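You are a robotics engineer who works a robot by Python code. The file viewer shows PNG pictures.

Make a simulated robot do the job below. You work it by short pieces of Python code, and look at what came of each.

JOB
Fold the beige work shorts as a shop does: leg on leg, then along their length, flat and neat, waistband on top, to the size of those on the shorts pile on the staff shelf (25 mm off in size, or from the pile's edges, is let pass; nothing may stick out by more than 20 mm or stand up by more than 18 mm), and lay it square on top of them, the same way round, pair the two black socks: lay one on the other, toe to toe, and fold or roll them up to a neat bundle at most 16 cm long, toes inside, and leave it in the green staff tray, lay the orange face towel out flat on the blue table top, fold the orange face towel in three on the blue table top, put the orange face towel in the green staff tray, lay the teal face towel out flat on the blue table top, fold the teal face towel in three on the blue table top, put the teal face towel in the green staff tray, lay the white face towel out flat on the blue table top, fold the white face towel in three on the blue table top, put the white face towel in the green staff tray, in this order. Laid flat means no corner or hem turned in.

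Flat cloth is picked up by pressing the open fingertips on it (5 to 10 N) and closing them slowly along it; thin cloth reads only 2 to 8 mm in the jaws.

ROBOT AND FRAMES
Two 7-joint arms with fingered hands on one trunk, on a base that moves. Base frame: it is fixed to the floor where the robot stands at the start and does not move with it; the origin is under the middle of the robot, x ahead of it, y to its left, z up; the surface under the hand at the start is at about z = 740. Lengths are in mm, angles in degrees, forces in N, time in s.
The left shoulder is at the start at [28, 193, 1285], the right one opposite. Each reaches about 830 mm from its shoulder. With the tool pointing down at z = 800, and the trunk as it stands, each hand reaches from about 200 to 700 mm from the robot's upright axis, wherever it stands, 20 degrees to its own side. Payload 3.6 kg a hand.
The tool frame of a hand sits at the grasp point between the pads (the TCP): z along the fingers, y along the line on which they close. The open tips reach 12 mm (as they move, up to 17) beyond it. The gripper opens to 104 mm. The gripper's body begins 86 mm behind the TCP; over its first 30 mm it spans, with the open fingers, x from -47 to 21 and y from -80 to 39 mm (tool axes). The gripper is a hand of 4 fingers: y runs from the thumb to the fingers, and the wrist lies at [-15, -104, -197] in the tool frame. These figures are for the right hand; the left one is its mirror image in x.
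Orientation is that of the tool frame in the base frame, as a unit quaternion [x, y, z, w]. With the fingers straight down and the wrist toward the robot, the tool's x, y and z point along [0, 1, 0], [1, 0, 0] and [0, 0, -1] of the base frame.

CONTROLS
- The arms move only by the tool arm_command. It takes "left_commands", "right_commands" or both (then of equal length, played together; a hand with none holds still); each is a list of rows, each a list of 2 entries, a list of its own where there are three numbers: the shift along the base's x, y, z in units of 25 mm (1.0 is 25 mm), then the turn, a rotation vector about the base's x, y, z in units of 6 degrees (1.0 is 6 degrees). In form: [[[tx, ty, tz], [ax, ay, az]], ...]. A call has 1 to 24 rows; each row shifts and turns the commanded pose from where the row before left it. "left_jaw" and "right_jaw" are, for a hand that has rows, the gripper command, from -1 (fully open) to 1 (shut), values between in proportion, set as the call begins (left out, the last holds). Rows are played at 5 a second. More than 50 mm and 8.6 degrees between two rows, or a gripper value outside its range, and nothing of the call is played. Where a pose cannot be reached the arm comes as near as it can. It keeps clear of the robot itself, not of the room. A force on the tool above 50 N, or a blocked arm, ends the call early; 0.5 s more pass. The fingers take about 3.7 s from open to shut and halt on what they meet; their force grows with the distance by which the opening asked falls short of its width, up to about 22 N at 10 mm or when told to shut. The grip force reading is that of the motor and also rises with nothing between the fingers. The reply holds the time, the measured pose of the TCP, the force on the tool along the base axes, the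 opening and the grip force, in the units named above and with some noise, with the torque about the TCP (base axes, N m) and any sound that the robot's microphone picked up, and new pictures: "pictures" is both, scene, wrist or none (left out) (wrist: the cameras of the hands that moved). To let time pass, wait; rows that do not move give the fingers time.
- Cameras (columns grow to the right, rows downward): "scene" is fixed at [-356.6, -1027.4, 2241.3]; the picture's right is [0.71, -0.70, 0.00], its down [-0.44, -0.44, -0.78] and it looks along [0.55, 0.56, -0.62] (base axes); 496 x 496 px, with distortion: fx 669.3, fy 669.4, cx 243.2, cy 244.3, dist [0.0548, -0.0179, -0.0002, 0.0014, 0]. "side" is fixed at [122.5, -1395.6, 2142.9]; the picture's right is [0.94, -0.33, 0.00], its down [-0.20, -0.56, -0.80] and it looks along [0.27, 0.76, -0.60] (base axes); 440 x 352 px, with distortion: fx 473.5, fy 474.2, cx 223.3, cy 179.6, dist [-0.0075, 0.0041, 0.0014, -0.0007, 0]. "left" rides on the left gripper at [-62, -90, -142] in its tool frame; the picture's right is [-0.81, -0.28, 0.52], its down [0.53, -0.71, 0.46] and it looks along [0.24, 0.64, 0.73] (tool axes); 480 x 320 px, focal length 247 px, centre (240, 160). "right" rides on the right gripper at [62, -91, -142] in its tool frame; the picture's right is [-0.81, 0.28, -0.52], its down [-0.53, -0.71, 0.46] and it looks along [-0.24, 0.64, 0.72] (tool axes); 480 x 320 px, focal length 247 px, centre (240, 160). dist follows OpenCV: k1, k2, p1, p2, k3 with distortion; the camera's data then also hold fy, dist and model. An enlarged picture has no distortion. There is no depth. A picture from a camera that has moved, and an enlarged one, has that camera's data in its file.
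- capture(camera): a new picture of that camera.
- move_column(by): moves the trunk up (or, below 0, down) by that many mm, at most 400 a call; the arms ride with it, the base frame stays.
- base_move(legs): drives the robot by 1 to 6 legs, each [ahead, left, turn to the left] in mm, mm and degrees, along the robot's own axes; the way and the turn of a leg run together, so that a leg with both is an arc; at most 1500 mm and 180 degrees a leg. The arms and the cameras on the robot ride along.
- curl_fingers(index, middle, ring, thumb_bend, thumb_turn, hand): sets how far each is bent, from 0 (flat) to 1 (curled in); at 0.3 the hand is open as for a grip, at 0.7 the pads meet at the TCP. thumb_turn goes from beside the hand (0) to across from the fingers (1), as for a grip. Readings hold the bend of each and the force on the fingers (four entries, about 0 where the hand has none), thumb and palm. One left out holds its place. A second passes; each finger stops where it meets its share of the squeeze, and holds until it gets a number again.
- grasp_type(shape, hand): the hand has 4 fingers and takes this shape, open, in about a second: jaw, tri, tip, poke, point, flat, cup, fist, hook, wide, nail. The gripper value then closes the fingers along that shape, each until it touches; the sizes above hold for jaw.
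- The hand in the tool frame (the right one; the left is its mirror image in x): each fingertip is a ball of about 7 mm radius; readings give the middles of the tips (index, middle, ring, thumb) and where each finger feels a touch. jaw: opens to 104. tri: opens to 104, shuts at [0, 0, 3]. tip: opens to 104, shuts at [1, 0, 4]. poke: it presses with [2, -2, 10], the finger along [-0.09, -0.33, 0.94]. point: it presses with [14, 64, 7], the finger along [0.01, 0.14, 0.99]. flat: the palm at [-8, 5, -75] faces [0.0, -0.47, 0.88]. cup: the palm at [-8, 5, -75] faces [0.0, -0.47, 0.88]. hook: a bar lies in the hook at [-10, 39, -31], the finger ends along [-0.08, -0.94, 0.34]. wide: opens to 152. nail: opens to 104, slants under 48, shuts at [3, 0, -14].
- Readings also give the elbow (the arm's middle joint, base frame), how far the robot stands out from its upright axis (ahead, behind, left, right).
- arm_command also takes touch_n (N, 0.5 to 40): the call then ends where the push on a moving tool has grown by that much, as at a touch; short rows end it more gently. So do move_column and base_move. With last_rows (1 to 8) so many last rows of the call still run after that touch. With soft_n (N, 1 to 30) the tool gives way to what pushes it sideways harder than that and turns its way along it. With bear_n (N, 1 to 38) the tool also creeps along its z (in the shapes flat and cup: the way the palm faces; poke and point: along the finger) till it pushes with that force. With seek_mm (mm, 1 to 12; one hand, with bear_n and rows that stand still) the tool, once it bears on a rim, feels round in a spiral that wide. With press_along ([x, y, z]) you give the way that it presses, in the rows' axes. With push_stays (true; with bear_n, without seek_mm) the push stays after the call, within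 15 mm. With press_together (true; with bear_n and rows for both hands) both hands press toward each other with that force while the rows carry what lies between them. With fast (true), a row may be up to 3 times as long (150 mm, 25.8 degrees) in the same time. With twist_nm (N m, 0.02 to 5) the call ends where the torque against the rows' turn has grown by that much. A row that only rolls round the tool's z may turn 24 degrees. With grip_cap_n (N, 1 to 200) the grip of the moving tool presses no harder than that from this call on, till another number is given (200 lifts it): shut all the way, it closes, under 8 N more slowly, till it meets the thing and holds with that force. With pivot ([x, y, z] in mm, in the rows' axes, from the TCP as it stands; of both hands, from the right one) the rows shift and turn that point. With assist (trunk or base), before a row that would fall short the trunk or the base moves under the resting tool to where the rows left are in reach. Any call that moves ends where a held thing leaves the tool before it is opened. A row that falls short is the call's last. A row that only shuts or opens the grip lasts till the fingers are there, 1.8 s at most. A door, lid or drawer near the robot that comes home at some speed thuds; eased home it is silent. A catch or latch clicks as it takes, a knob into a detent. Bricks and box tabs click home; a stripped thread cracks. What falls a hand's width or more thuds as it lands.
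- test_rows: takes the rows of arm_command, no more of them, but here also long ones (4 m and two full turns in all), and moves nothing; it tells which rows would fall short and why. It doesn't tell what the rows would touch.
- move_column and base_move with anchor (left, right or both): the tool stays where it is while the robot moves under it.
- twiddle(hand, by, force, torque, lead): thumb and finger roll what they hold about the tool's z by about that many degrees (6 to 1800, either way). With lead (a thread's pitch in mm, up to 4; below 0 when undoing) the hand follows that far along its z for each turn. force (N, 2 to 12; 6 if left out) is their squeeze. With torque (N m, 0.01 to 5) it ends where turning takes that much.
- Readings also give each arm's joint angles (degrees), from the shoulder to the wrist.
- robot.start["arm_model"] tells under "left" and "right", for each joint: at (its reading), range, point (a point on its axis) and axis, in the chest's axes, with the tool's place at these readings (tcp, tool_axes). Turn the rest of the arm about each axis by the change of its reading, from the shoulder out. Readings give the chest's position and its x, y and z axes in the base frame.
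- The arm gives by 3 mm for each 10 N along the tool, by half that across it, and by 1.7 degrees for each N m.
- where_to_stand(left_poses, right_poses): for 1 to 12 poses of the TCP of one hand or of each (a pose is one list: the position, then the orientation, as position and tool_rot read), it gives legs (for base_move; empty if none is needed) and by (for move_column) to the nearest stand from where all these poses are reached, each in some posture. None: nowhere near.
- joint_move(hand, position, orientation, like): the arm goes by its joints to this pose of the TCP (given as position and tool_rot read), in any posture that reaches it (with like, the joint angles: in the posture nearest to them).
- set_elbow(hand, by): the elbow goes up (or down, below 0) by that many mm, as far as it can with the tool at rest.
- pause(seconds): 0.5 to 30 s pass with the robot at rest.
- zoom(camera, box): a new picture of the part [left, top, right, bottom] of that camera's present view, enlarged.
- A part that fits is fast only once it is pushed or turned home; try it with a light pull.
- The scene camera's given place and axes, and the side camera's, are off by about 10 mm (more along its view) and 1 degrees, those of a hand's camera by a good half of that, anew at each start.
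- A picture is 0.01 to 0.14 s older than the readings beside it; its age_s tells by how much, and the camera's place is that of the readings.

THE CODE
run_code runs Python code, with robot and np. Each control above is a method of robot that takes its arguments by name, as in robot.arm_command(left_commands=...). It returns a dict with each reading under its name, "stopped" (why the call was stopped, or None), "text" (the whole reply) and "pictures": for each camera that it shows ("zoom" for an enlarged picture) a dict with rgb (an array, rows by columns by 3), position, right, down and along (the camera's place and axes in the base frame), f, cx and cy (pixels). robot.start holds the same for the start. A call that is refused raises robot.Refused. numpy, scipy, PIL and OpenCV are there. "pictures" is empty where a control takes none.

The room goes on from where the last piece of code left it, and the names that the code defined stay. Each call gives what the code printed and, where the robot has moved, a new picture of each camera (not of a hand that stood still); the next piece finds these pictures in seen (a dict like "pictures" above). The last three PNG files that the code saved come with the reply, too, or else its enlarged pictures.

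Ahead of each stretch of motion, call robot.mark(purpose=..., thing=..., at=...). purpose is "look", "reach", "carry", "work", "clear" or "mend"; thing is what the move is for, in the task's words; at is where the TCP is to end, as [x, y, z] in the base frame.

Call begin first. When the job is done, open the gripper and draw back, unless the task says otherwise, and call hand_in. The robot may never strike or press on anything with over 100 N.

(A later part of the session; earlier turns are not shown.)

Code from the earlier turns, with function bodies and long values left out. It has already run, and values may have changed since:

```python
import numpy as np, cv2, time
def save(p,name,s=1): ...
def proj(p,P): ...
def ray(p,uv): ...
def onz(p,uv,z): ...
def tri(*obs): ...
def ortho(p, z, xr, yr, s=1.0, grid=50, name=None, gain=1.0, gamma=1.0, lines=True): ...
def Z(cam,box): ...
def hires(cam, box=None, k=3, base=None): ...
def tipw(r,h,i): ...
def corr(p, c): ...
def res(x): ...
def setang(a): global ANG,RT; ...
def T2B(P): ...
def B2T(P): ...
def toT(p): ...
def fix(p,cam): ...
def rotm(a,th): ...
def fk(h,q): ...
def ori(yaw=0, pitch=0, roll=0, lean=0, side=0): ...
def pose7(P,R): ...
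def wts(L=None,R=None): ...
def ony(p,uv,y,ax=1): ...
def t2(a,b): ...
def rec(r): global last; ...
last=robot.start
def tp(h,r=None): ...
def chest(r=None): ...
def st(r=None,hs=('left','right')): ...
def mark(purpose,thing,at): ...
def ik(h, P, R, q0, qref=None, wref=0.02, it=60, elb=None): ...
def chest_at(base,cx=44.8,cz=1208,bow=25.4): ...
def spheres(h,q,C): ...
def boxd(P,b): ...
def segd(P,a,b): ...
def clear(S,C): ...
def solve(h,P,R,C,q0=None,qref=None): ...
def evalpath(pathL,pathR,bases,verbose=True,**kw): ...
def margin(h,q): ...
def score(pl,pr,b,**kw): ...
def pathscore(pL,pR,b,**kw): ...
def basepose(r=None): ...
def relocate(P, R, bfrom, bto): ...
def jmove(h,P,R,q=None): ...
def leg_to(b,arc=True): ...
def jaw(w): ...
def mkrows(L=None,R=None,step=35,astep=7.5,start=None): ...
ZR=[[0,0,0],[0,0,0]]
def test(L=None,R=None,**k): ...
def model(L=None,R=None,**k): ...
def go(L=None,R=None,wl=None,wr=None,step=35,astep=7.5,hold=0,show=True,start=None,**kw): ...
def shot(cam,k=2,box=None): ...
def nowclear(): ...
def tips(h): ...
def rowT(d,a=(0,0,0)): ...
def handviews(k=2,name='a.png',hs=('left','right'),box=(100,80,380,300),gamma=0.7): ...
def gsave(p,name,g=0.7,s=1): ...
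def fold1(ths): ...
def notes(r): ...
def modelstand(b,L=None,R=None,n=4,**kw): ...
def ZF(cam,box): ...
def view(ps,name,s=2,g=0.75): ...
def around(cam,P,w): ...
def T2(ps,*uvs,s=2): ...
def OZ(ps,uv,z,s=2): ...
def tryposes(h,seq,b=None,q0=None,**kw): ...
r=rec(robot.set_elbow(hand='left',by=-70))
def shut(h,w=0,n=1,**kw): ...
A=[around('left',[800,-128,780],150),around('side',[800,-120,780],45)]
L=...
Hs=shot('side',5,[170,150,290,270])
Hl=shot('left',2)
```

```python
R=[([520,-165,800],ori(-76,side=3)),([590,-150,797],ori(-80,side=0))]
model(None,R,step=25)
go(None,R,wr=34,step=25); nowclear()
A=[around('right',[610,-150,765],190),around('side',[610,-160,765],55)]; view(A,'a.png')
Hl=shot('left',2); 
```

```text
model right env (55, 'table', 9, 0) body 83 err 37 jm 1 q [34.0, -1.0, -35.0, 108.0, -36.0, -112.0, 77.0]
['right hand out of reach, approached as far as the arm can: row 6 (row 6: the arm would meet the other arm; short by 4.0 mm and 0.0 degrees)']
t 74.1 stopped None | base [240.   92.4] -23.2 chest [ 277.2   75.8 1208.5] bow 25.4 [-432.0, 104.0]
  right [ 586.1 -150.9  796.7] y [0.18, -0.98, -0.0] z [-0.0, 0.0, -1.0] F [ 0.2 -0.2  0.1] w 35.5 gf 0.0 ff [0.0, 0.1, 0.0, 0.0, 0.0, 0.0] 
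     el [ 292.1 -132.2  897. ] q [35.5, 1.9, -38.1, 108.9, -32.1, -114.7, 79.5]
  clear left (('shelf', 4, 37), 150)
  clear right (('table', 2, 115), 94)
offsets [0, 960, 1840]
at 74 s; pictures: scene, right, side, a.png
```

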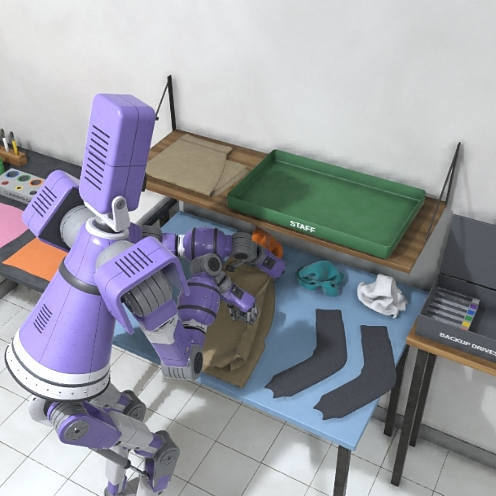

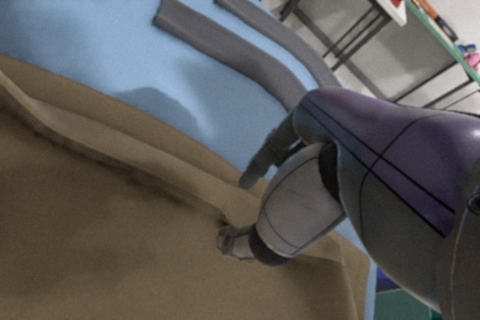

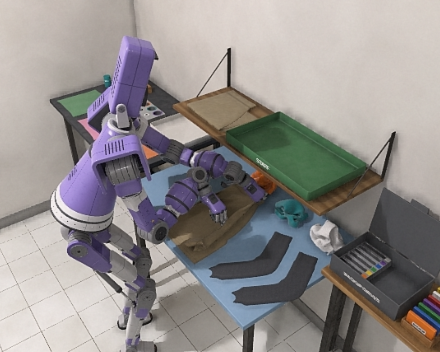

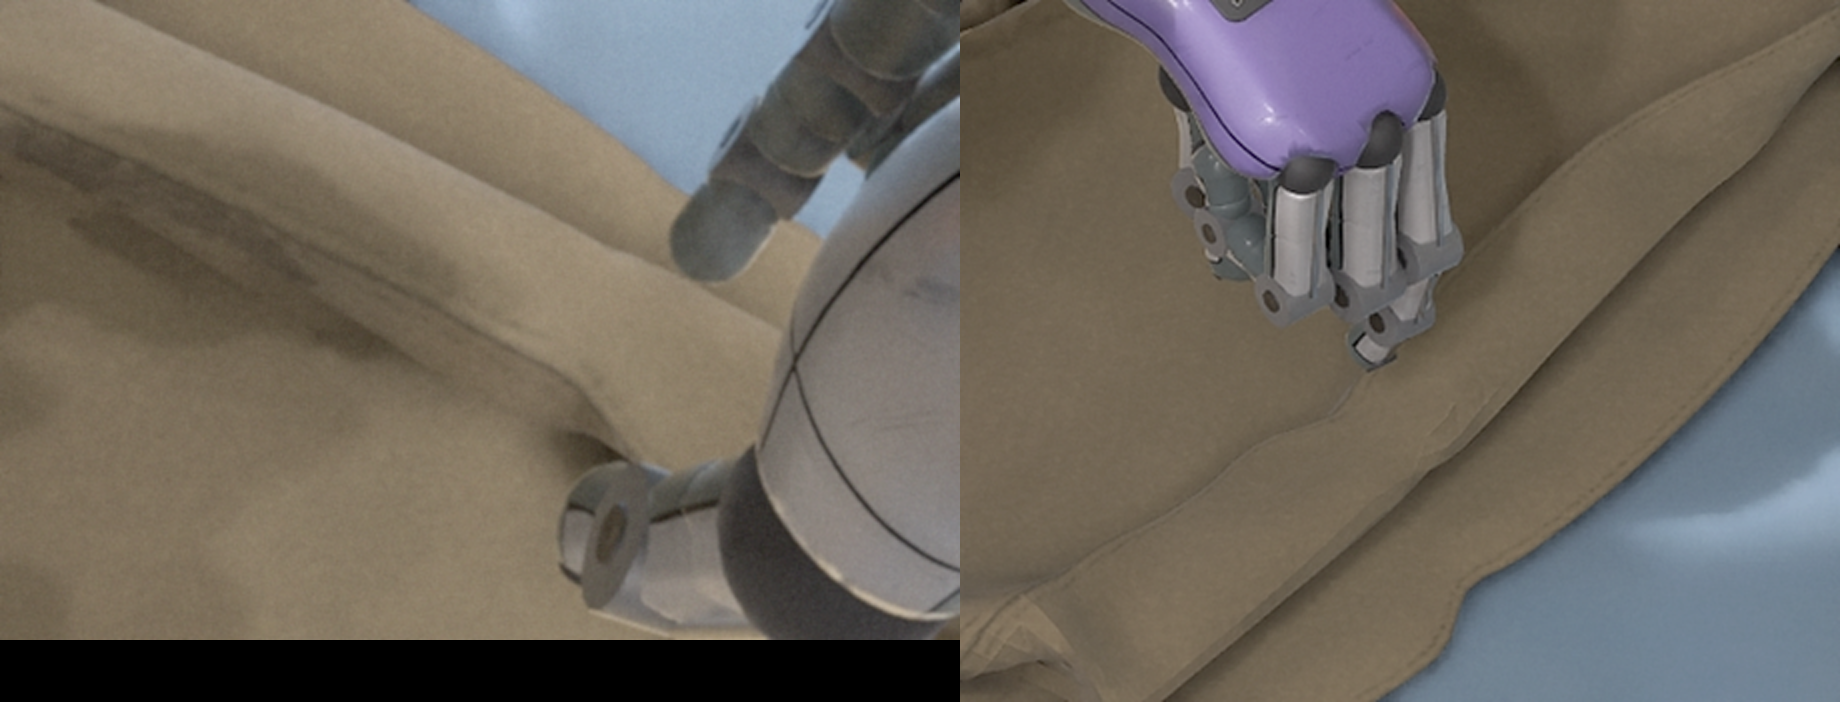

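```python
print('notch',T2(A,(582,380),(1332,416)),T2(A,(630,452),(1255,447)))
print('fold edge',T2(A,(610,248),(1425,470)))
for uv in [(1590,145),(1480,245),(1380,365)]:
    print(uv,[ (z,np.round(OZ(A,uv,z)).tolist(), np.round(proj(A[0],OZ(A,uv,z))*2).tolist()) for z in (750,760,770,780)])
```

```text
notch (array([ 588.3, -159. ,  754.8]), 1.1) (array([ 570.2, -154.7,  750.7]), 4.7)
fold edge (array([ 597.4, -187.3,  751. ]), 0.3)
(1590, 145) [(750, [714.0, -108.0, 750.0], [-324.0, 79.0]), (760, [707.0, -117.0, 760.0], [-218.0, 40.0]), (770, [700.0, -126.0, 770.0], [-112.0, 1.0]), (780, [693.0, -135.0, 780.0], [-5.0, -38.0])]
(1480, 245) [(750, [664.0, -123.0, 750.0], [64.0, 248.0]), (760, [657.0, -132.0, 760.0], [158.0, 212.0]), (770, [650.0, -141.0, 770.0], [253.0, 175.0]), (780, [644.0, -150.0, 780.0], [349.0, 139.0])]
(1380, 365) [(750, [613.0, -146.0, 750.0], [420.0, 359.0]), (760, [606.0, -155.0, 760.0], [503.0, 326.0]), (770, [600.0, -163.0, 770.0], [587.0, 293.0]), (780, [593.0, -172.0, 780.0], [671.0, 260.0])]
at 74 s; pictures: none, as the robot has not moved
```

```python
R=[([600,-135,795],ori(-62)),([632,-112,778],ori(-40)),([634,-112,759],ori(-35))]
R2=[([622,-152,758],ori(-30)),([604,-194,758],ori(-25)),([560,-212,758],ori(-20)),([490,-228,758],ori(-15)),([445,-240,758],ori(-15)),([415,-248,762],ori(-15)),([395,-255,800],ori(-15))]
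test(None,R+R2); model(None,R+R2)
```

```text
test 16 every row is in reach
right fingertips at the last pose, as now bent (base frame): [[476.0, -128.0, 797.0], [448.0, -138.0, 848.0], [446.0, -154.0, 856.0], [427.0, -129.0, 798.0]]
model right env (22, 'table', 9, 6) body 90 err 0 jm 2 q [-23.0, 69.0, -2.0, 142.0, 5.0, -49.0, 60.0]
at 74 s; pictures: scene, side
```

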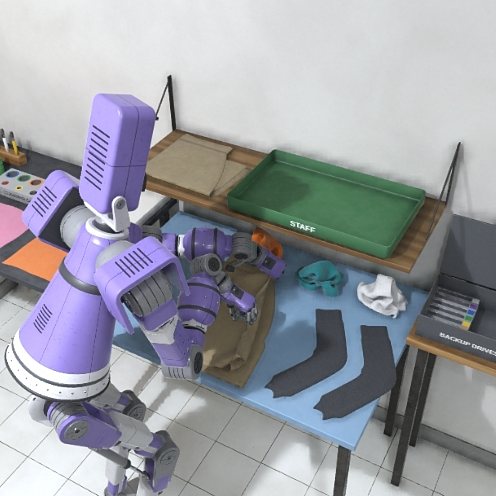

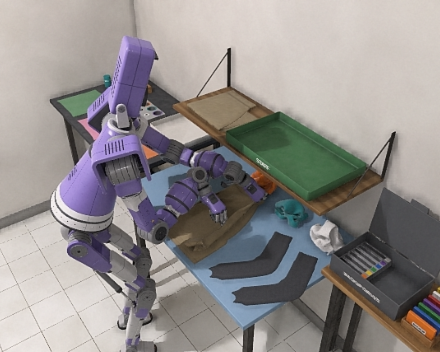

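```python
mark('mend','beige work shorts',[560,-212,758])
go(None,R+R2[:3],wr=0,step=[20,15,8,12,12,12]); nowclear()
Hs=shot('side',5,[170,150,290,270]); gsave(Hs,'a.png',0.8,1.5)
Hr=shot('right',2); gsave(Hr,'b.png')
```

```text
t 78.4 stopped None | base [240.   92.3] -23.2 chest [ 276.5   75.8 1209.3] bow 25.3 [-432.0, 104.0]
  right [ 559.6 -211.5  758.3] y [0.94, -0.35, 0.0] z [0.0, 0.0, -1.0] F [ 0.2 -0.3  0.3] w 0.0 gf 22.2 ff [0.0, 0.0, 0.0, 0.0, 0.0, 0.1] 
     el [ 184.4 -289.6  947. ] q [29.1, 38.3, -37.0, 119.9, 6.4, -69.7, 46.8]
  clear left (('shelf', 4, 37), 150)
  clear right (('table', 7, 86), 150)
at 89 s; pictures: scene, right, side, a.png, b.png
```

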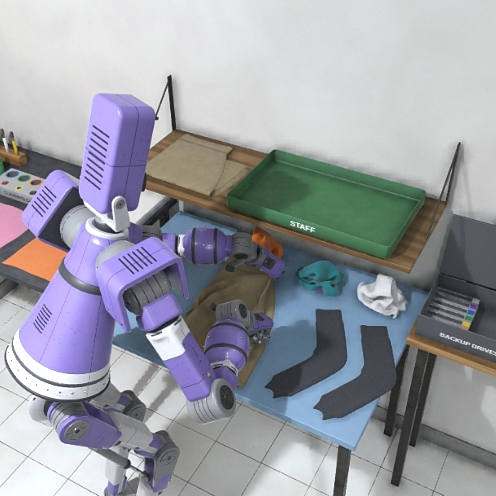

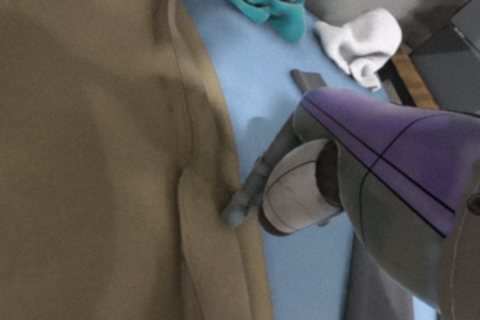

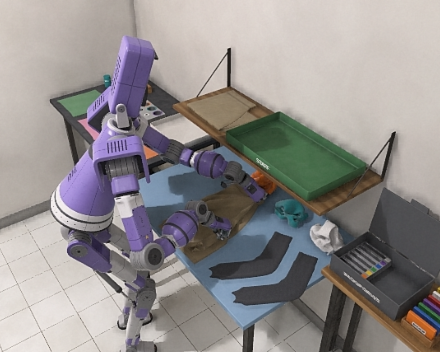

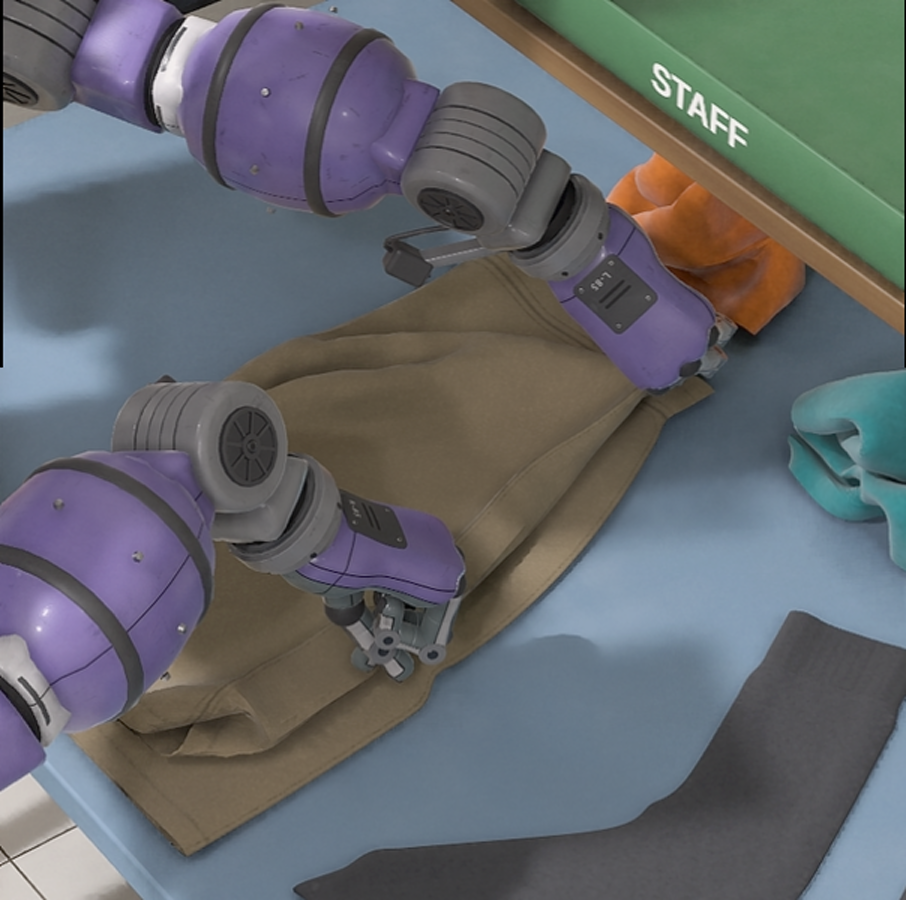

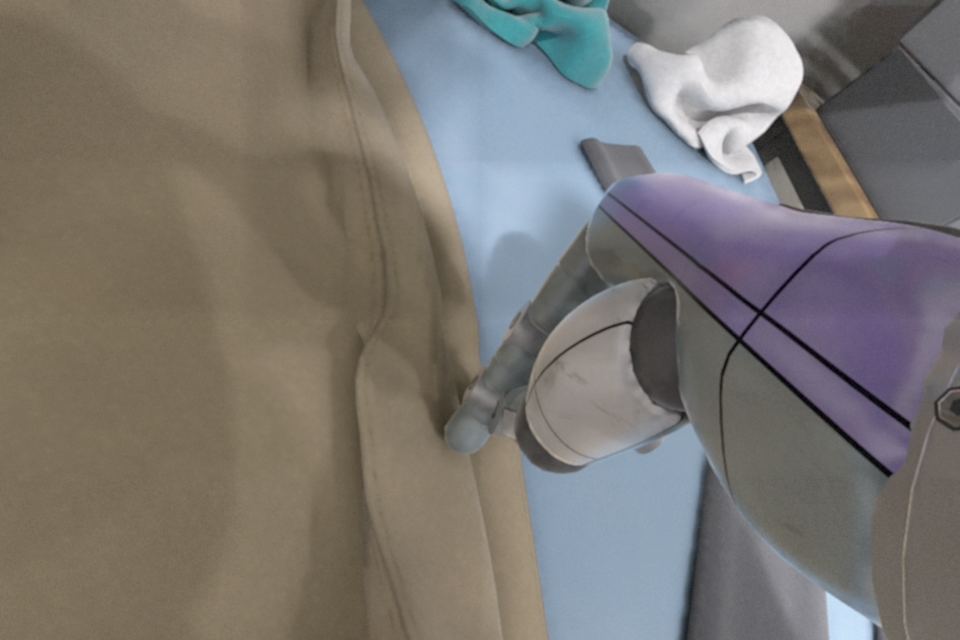

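```python
print(last['left_fingertips'],last['right_fingertips'])
R=[([545,-205,790],ori(-35)),([495,-170,795],ori(-68,side=4))]
model(None,R,step=12)
go(None,R,wr=32,step=12); print(last['left_fingertips'],last['right_fingertips'])
A=[around('right',[490,-170,760],170),around('side',[480,-175,760],50)]; view(A,'a.png')
```

```text
[[-2.4, 4.3, 2.9], [8.9, -2.2, -59.0], [25.4, -5.4, -66.8], [-0.3, -8.8, 4.6]] [[4.0, -11.6, -2.5], [-8.6, -2.2, -58.0], [-24.1, -4.0, -66.1], [-6.0, 6.0, -2.0]]
model right env (32, 'table', 9, 0) body 78 err 0 jm 6 q [20.0, 17.0, -35.0, 131.0, -23.0, -109.0, 74.0]
t 92.9 stopped None | base [240.   92.4] -23.2 chest [ 276.7   75.8 1209.1] bow 25.3 [-432.0, 104.0]
  right [ 495.3 -170.6  795.8] y [0.37, -0.93, -0.07] z [0.0, 0.07, -1.0] F [ 0.4 -0.5  0.1] w 29.3 gf 0.0 ff [0.0, 0.0, 0.0, 0.0, 0.0, 0.0] 
     el [ 186.3 -187.7  899. ] q [21.3, 19.0, -36.4, 131.2, -21.6, -109.9, 76.2]
[[-2.4, 4.3, 2.9], [8.9, -2.2, -59.0], [25.4, -5.4, -66.8], [-0.3, -8.8, 4.6]] [[-0.3, 23.3, 4.2], [-9.2, -4.8, -47.1], [-24.7, -6.9, -55.2], [0.4, -23.6, 3.6]]
offsets [0, 960, 1840]
at 93 s; pictures: scene, right, side, a.png
```

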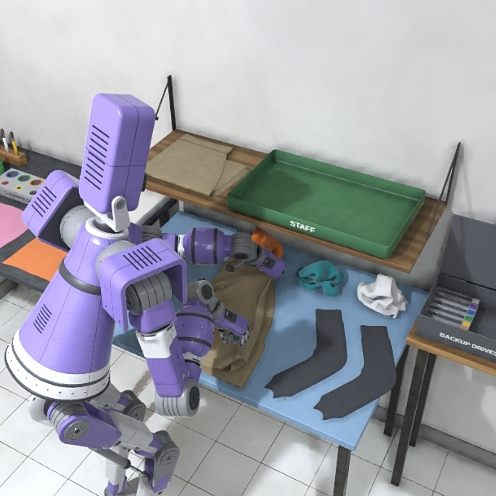

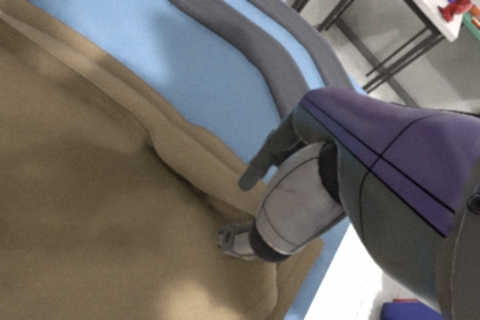

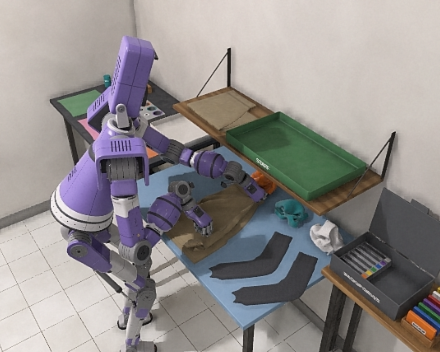

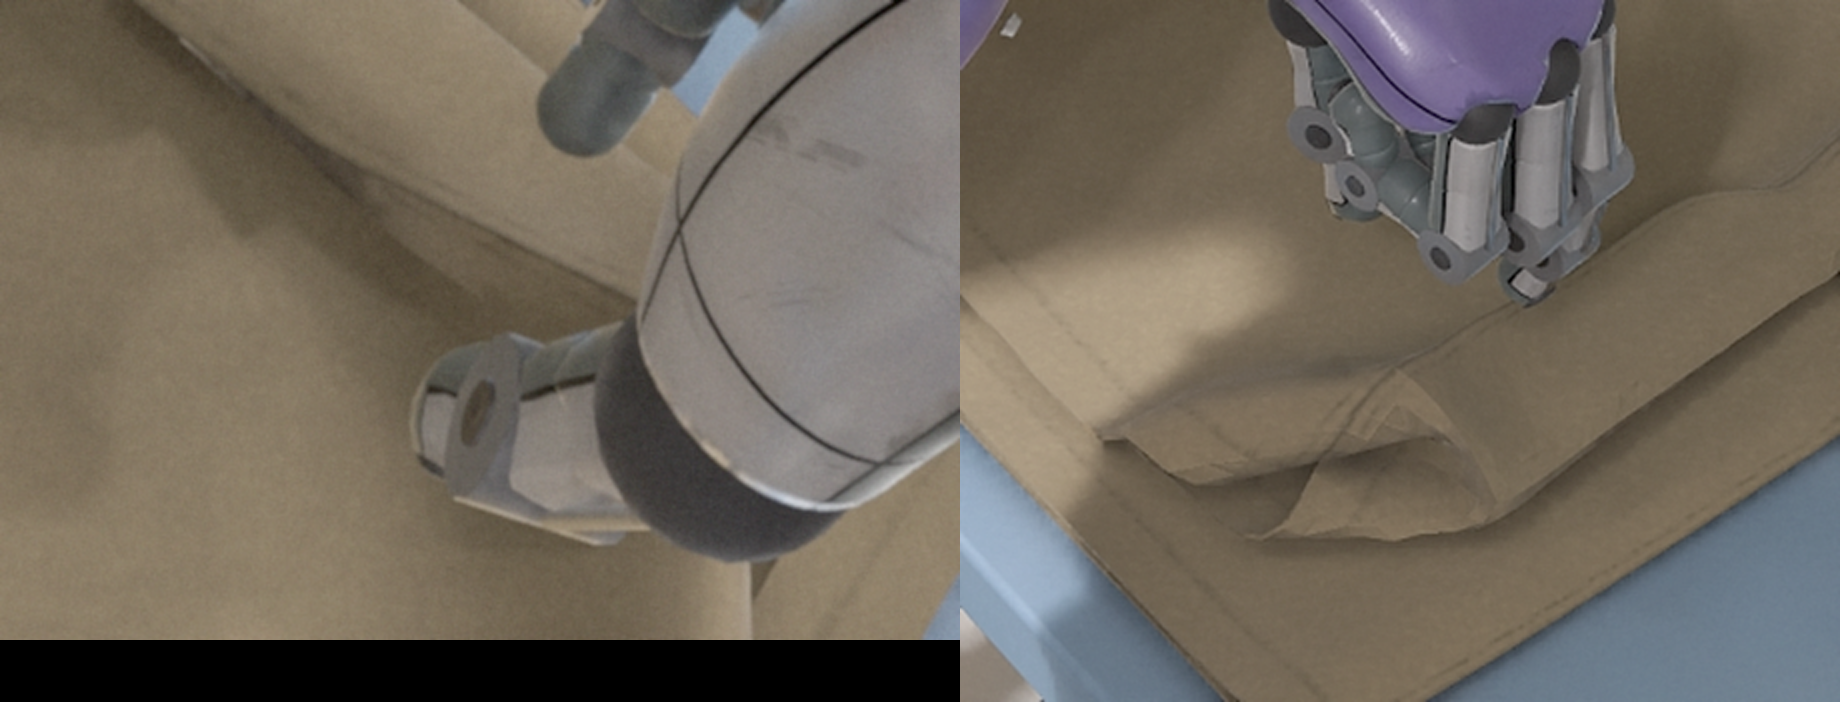

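```python
def epi(ps,uv,poly,zs=np.arange(738,830,0.5),s=2):
    off=np.cumsum([0]+[p['rgb'].shape[1]*s for p in ps]); poly=np.array(poly,float); j=int(np.searchsorted(off,poly[0,0],side='right')-1)
    best=None
    for z in zs:
        X=OZ(ps,uv,z,s); w=(proj(ps[j],X)+0.5)*s-0.5+[off[j],0]
        d=min(segd(np.array([[*w,0]]),[*a,0],[*b,0])[0] for a,b in zip(poly[:-1],poly[1:]))
        if best is None or d<best[0]: best=(d,X)
    return np.round(best[1],1),round(best[0],1)
for uv in [(1620,240),(1520,305),(1450,342),(1400,370)]: print(uv,epi(A,uv,[(185,40),(290,125),(380,175),(635,298),(800,390)]))
```

```text
(1620, 240) (array([ 547. , -165.5,  756. ]), np.float64(0.2))
(1520, 305) (array([ 511.5, -174.2,  761.5]), np.float64(1.1))
(1450, 342) (array([ 485.8, -182.3,  770.5]), np.float64(0.0))
(1400, 370) (array([ 468.3, -187.3,  775.5]), np.float64(1.4))
at 93 s; pictures: none, as the robot has not moved
```

```python
go(None,[([476,-185,785],ori(-72,side=4)),([475,-186,764],ori(-72,side=4))],step=12,show=False)
shut('right',grip_cap_n=12); print(last['right_fingertips'])
R=[([474,-196,790],ori(-74,side=10)),([470,-218,795],ori(-78,side=22)),([466,-234,785],ori(-80,side=32))]
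model(None,R,step=10)
go(None,R,step=10)
Hs=shot('side',5,[170,150,290,270]); gsave(Hs,'a.png',0.8,1.5)
Hr=shot('right',2); gsave(Hr,'b.png')
```

```text
['left_mean force: [0.39, 0.63, 0.51]', 'right_mean force: [0.32, 0.15, 0.11]']
t 96.2 stopped None | base [240.   92.3] -23.2 chest [ 276.8   75.7 1208.3] bow 25.4 [-432.0, 104.0]
  right [ 474.4 -185.7  763.1] y [0.31, -0.95, -0.06] z [-0.0, 0.07, -1.0] F [ 0.3 -0.1  0. ] w 0.0 gf 11.9 ff [0.1, 0.0, 0.1, 0.0, 0.0, 0.1] 
     el [ 159.5 -193.1  904. ] q [16.8, 21.8, -34.7, 128.4, -21.6, -105.0, 81.6]
[[1.5, 6.0, 5.4], [-9.0, -4.6, -52.6], [-24.9, -6.8, -60.0], [0.2, -7.7, 3.9]]
model right env (30, 'table', 9, 7) body 83 err 0 jm 5 q [18.0, 21.0, -2.0, 126.0, 19.0, -109.0, 73.0]
t 98.8 stopped None | base [240.   92.3] -23.2 chest [ 276.8   75.6 1208.3] bow 25.4 [-432.0, 104.0]
  right [ 466.5 -233.9  785.4] y [0.18, -0.84, -0.52] z [0.0, 0.53, -0.85] F [ 0.2 -1.2 -1.5] w 0.0 gf 11.7 ff [0.1, 0.0, 0.0, 0.0, 0.1, 0.0] 
     el [ 167.  -202.7  905. ] q [17.7, 20.1, -1.8, 126.2, 18.1, -109.0, 71.7]
at 100 s; pictures: scene, right, side, a.png, b.png
```

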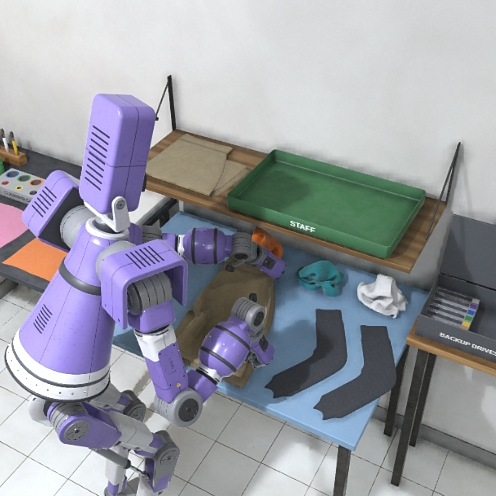

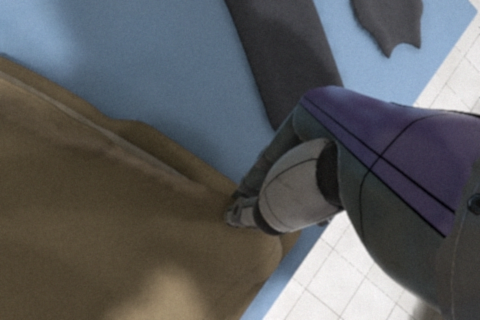

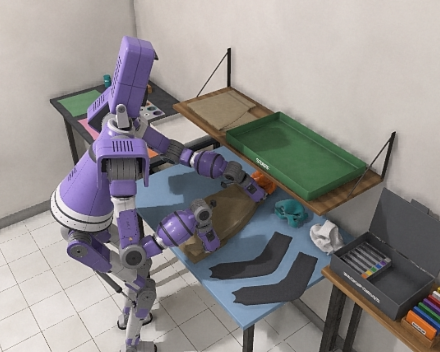

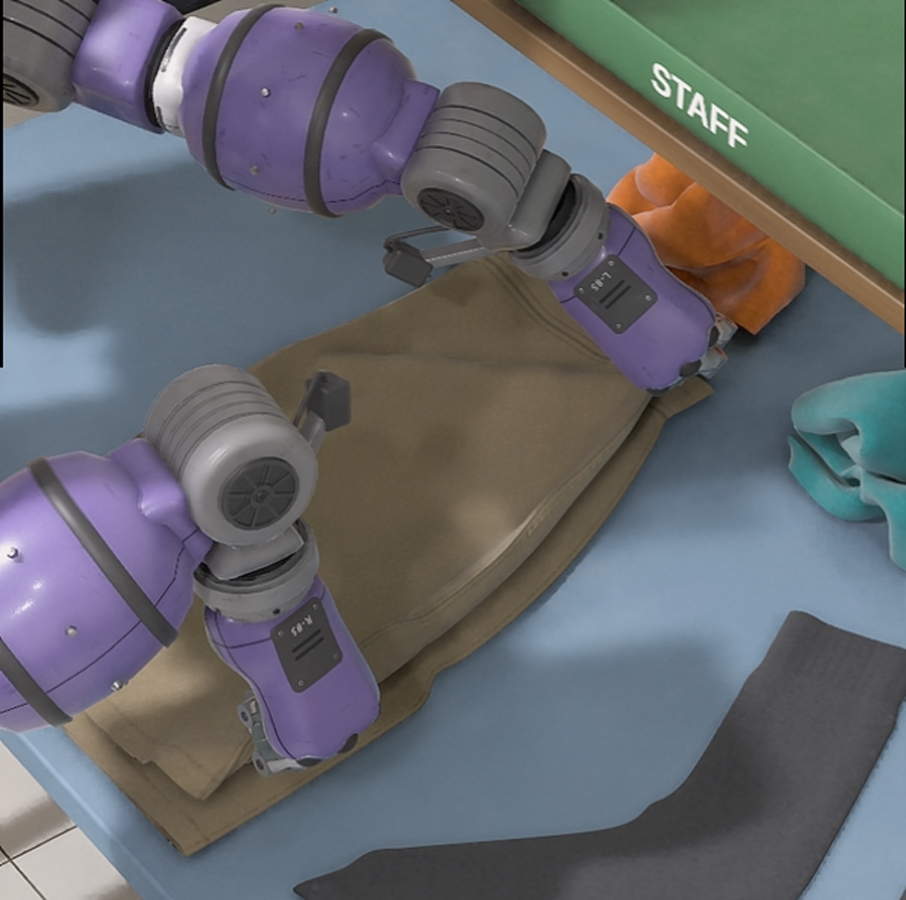

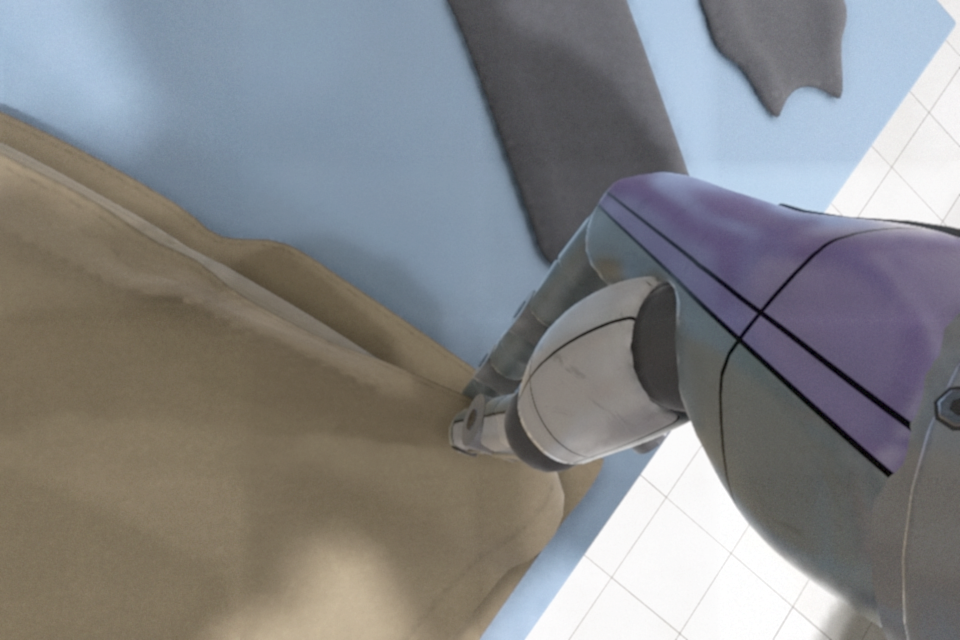

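```python
L=[([864,-119,768],ori(-90,lean=45,side=32))]
R=[([458,-240,768],ori(-84,side=46))]
test(L,R,step=6);model(L,R,step=6)
```

```text
test 4 every row is in reach
left fingertips at the last pose, as now bent (base frame): [[863.0, 138.0, 762.0], [834.0, 106.0, 810.0], [842.0, 102.0, 825.0], [861.0, 148.0, 770.0]]
right fingertips at the last pose, as now bent (base frame): [[510.0, -96.0, 760.0], [511.0, -137.0, 809.0], [498.0, -148.0, 814.0], [505.0, -89.0, 770.0]]
model left env (12, 'table', 9, 3) body 131 err 0 jm 23 q [73.0, 0.0, -53.0, 50.0, 9.0, -58.0, -46.0]
model right env (3, 'table', 9, 3) body 95 err 0 jm 6 q [19.0, 23.0, 4.0, 116.0, 35.0, -107.0, 73.0]
at 100 s; pictures: scene, side
```

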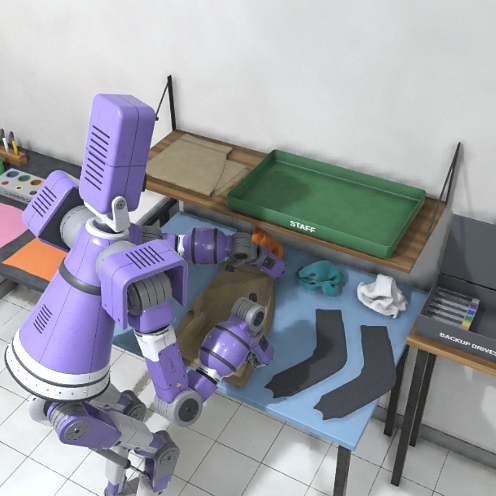

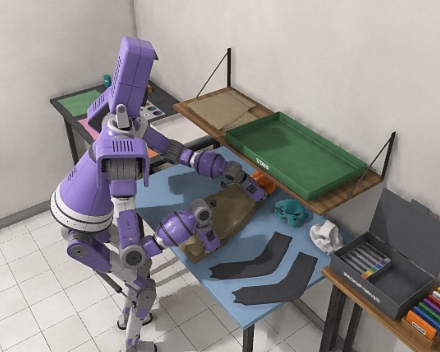

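```python
go(L,R,step=6,show=False)
mark('clear','beige work shorts',[470,-300,850])
r=rec(robot.arm_command(left_commands=[ZR]*2,right_commands=[ZR]*2,left_jaw=jaw(18),right_jaw=jaw(18))); print(notes(r),r['left_grip_width'],r['right_grip_width'])
L=[([864,-148,772],ori(-90,lean=45,side=30)),([835,-150,800],ori(-85,lean=45,side=15)),([740,-60,850],ori(-60,lean=40))]
R=[([458,-272,775],ori(-84,side=44)),([470,-295,805],ori(-70,side=30)),([500,-330,850],ori(-45,side=10))]
model(L,R,step=[10,20,35])
go(L,R,step=[10,20,35]); nowclear()
Hs=shot('side',5,[150,140,290,260]); gsave(Hs,'a.png',0.8,1.5)
Hc=shot('scene',5,[140,240,330,400])
a=ortho(Hs,746,(350,950),(-300,150),1.5,grid=25,gamma=0.7); b=ortho(Hc,746,(350,950),(-300,150),1.5,grid=25,gamma=0.7); save(np.hstack([a,b]),'b.png')
```

```text
['left_mean force: [0.29, 0.32, 0.27]', 'right_mean force: [0.59, -1.64, -1.61]'] 18.2 19.9
model left env (13, 'table', 9, 0) body 108 err 0 jm 19 q [31.0, 14.0, -33.0, 115.0, -15.0, -53.0, -6.0]
model right env (5, 'table', 9, 0) body 112 err 0 jm 9 q [19.0, 43.0, -1.0, 129.0, 28.0, -87.0, 49.0]
t 106.1 stopped None | base [240.1  92.2] -23.2 chest [ 277.1   75.5 1208.9] bow 25.3 [-432.0, 104.0]
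  left [740.7 -60.1 850.8] y [0.38, -0.87, 0.32] z [0.64, -0.0, -0.76] F [1.1 0.4 0.5] w 16.7 gf 0.0 ff [0.0, 0.1, 0.0, 0.0, 0.0, 0.0] 
     el [457.2 287.9 903. ] q [33.0, 16.8, -35.7, 114.8, -15.2, -53.4, -2.0]
  right [ 500.1 -330.1  850.4] y [0.71, -0.69, -0.13] z [-0.0, 0.18, -0.98] F [-0.3 -0.6 -0.4] w 19.9 gf 0.0 ff [0.1, 0.1, 0.0, 0.0, 0.1, 0.0] 
     el [ 136.1 -320.8  984. ] q [19.8, 47.0, -3.8, 128.8, 29.6, -84.9, 53.1]
  clear left (('black', 2, 72), 118)
  clear right (('table', 7, 179), 161)
at 106 s; pictures: scene, right, left, side, a.png, b.png
```

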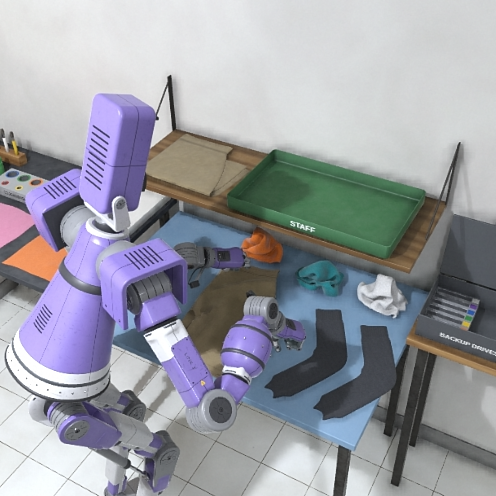

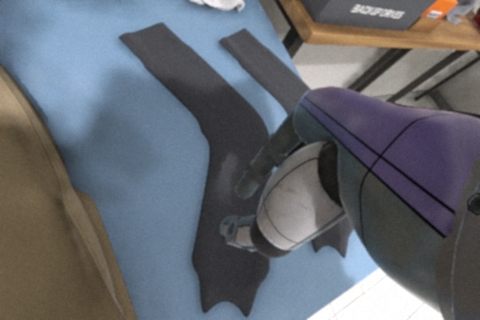

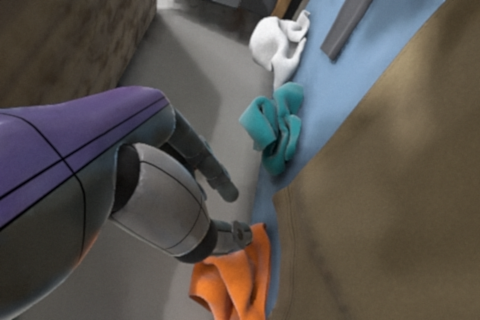

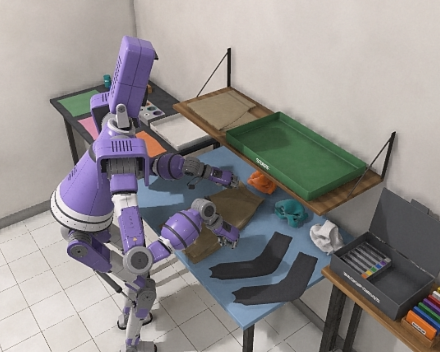

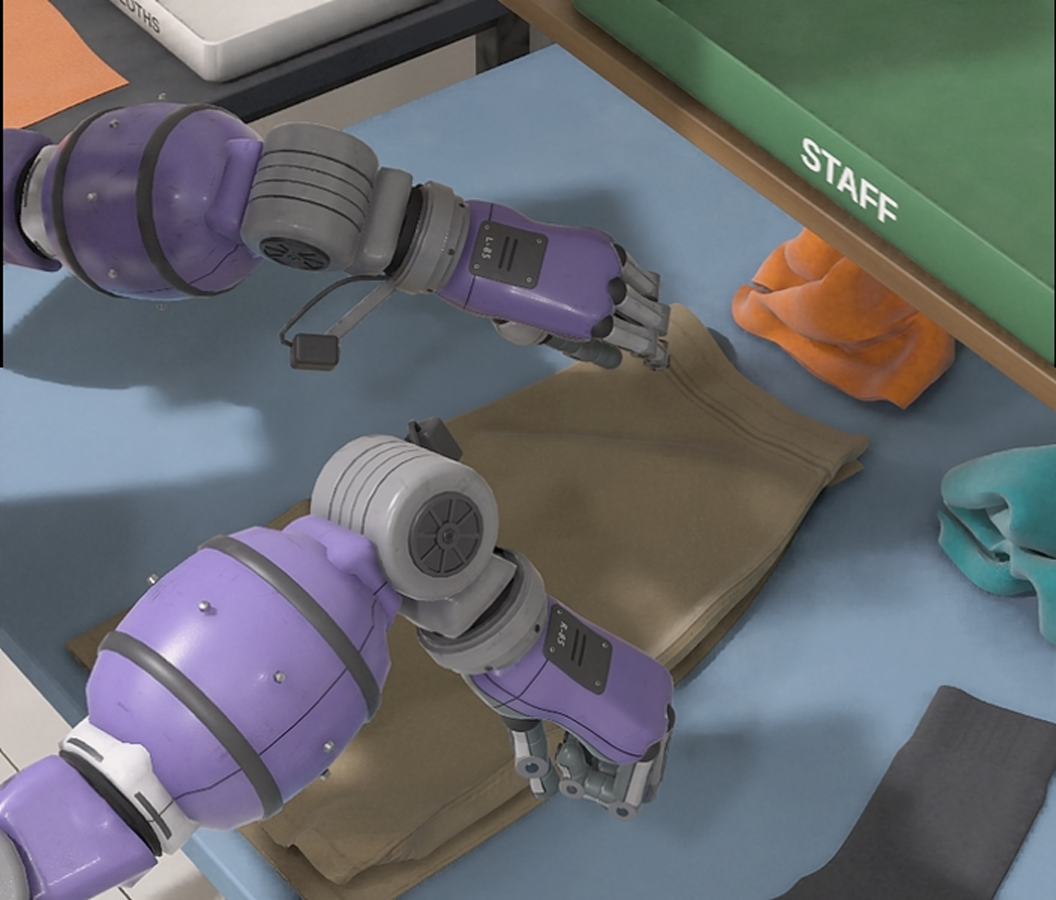

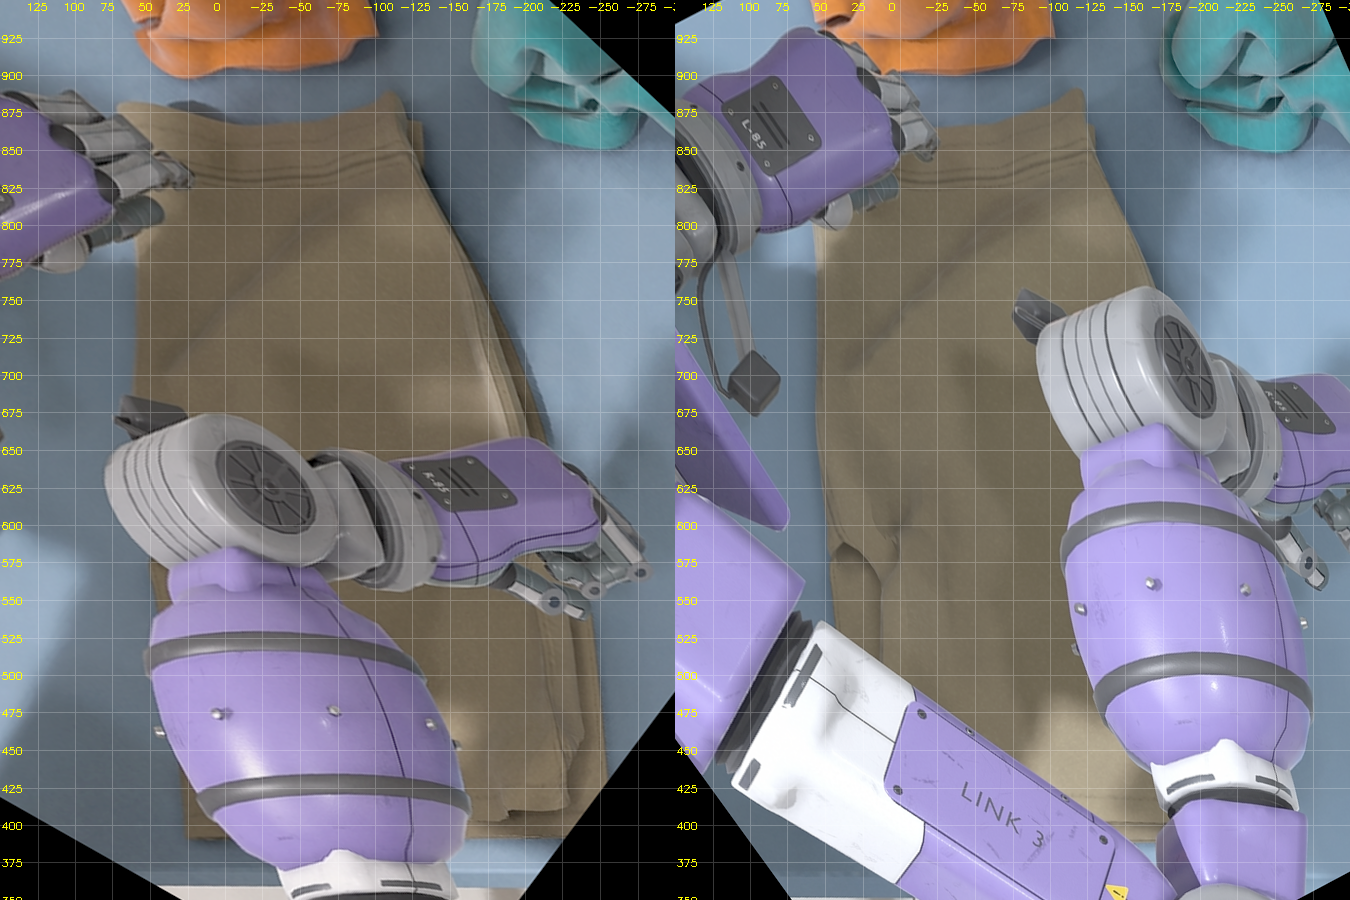

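```python
mark('reach','beige work shorts',[850,30,755])
r=rec(robot.grasp_type(shape='jaw',hand='left')); r=rec(robot.grasp_type(shape='jaw',hand='right'))
r=rec(robot.base_move(legs=[leg_to([262,-25,0])])); print(notes(r)); st(); nowclear()
```

```text
[]
t 110.7 stopped None | base [258.3 -19.1] 0.2 chest [ 302.2  -22.2 1208.9] bow 25.3 [-432.0, 104.0]
  left [782.   36.1 850.8] y [0.69, -0.65, 0.32] z [0.59, 0.26, -0.76] F [0.9 0.8 0.6] w 95.4 gf 0.2 ff [0.0, 0.1, 0.0, 0.0, 0.1, 0.0] 
     el [384.9 243.1 903. ] q [33.1, 16.7, -35.8, 114.7, -15.3, -53.5, -2.1]
  right [ 667.1 -307.1  850.7] y [0.92, -0.36, -0.13] z [-0.07, 0.16, -0.98] F [ 0.1 -0.4  0. ] w 99.0 gf 0.0 ff [0.0, 0.0, 0.0, 0.0, 0.0, 0.1] 
     el [ 330.2 -441.9  984. ] q [19.7, 47.0, -3.9, 128.9, 29.4, -84.9, 53.1]
  clear left (('shelf', 6, 85), 118)
  clear right (('shelf', 6, 73), 161)
at 111 s; pictures: scene, right, left, side
```

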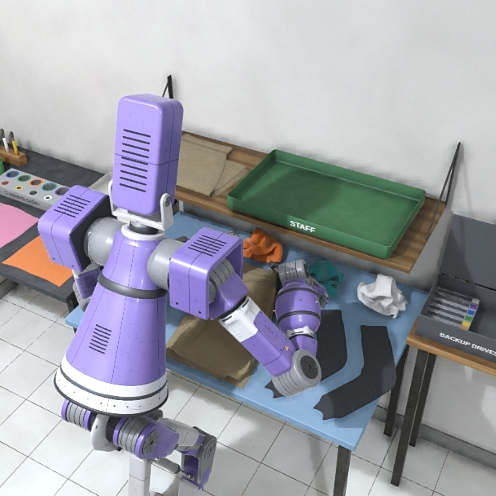

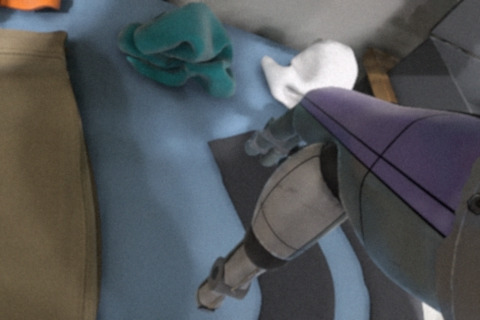

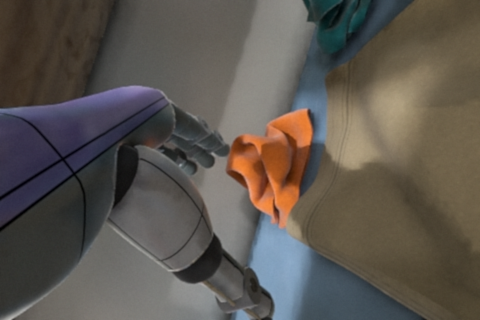

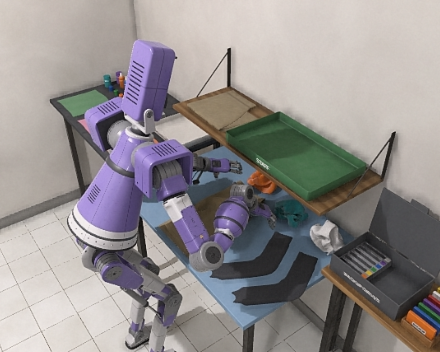

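```python
A=[around('left',[865,-30,755],200),around('side',[860,-30,755],60)]; view(A,'a.png')
Bv=[around('right',[865,-110,755],120),around('scene',[860,-60,755],70)]; view(Bv,'b.png')
Hl=shot('left',2); Hr=shot('right',2)
a=ortho(Hl,746,(550,980),(-250,120),2,grid=25,gamma=0.7); b=ortho(Hr,746,(550,980),(-250,120),2,grid=25,gamma=0.7); save(np.hstack([a,b]),'c.png')
```

```text
offsets [0, 960, 1840]
offsets [0, 960, 1952]
at 133 s; pictures: a.png, b.png, c.png
```

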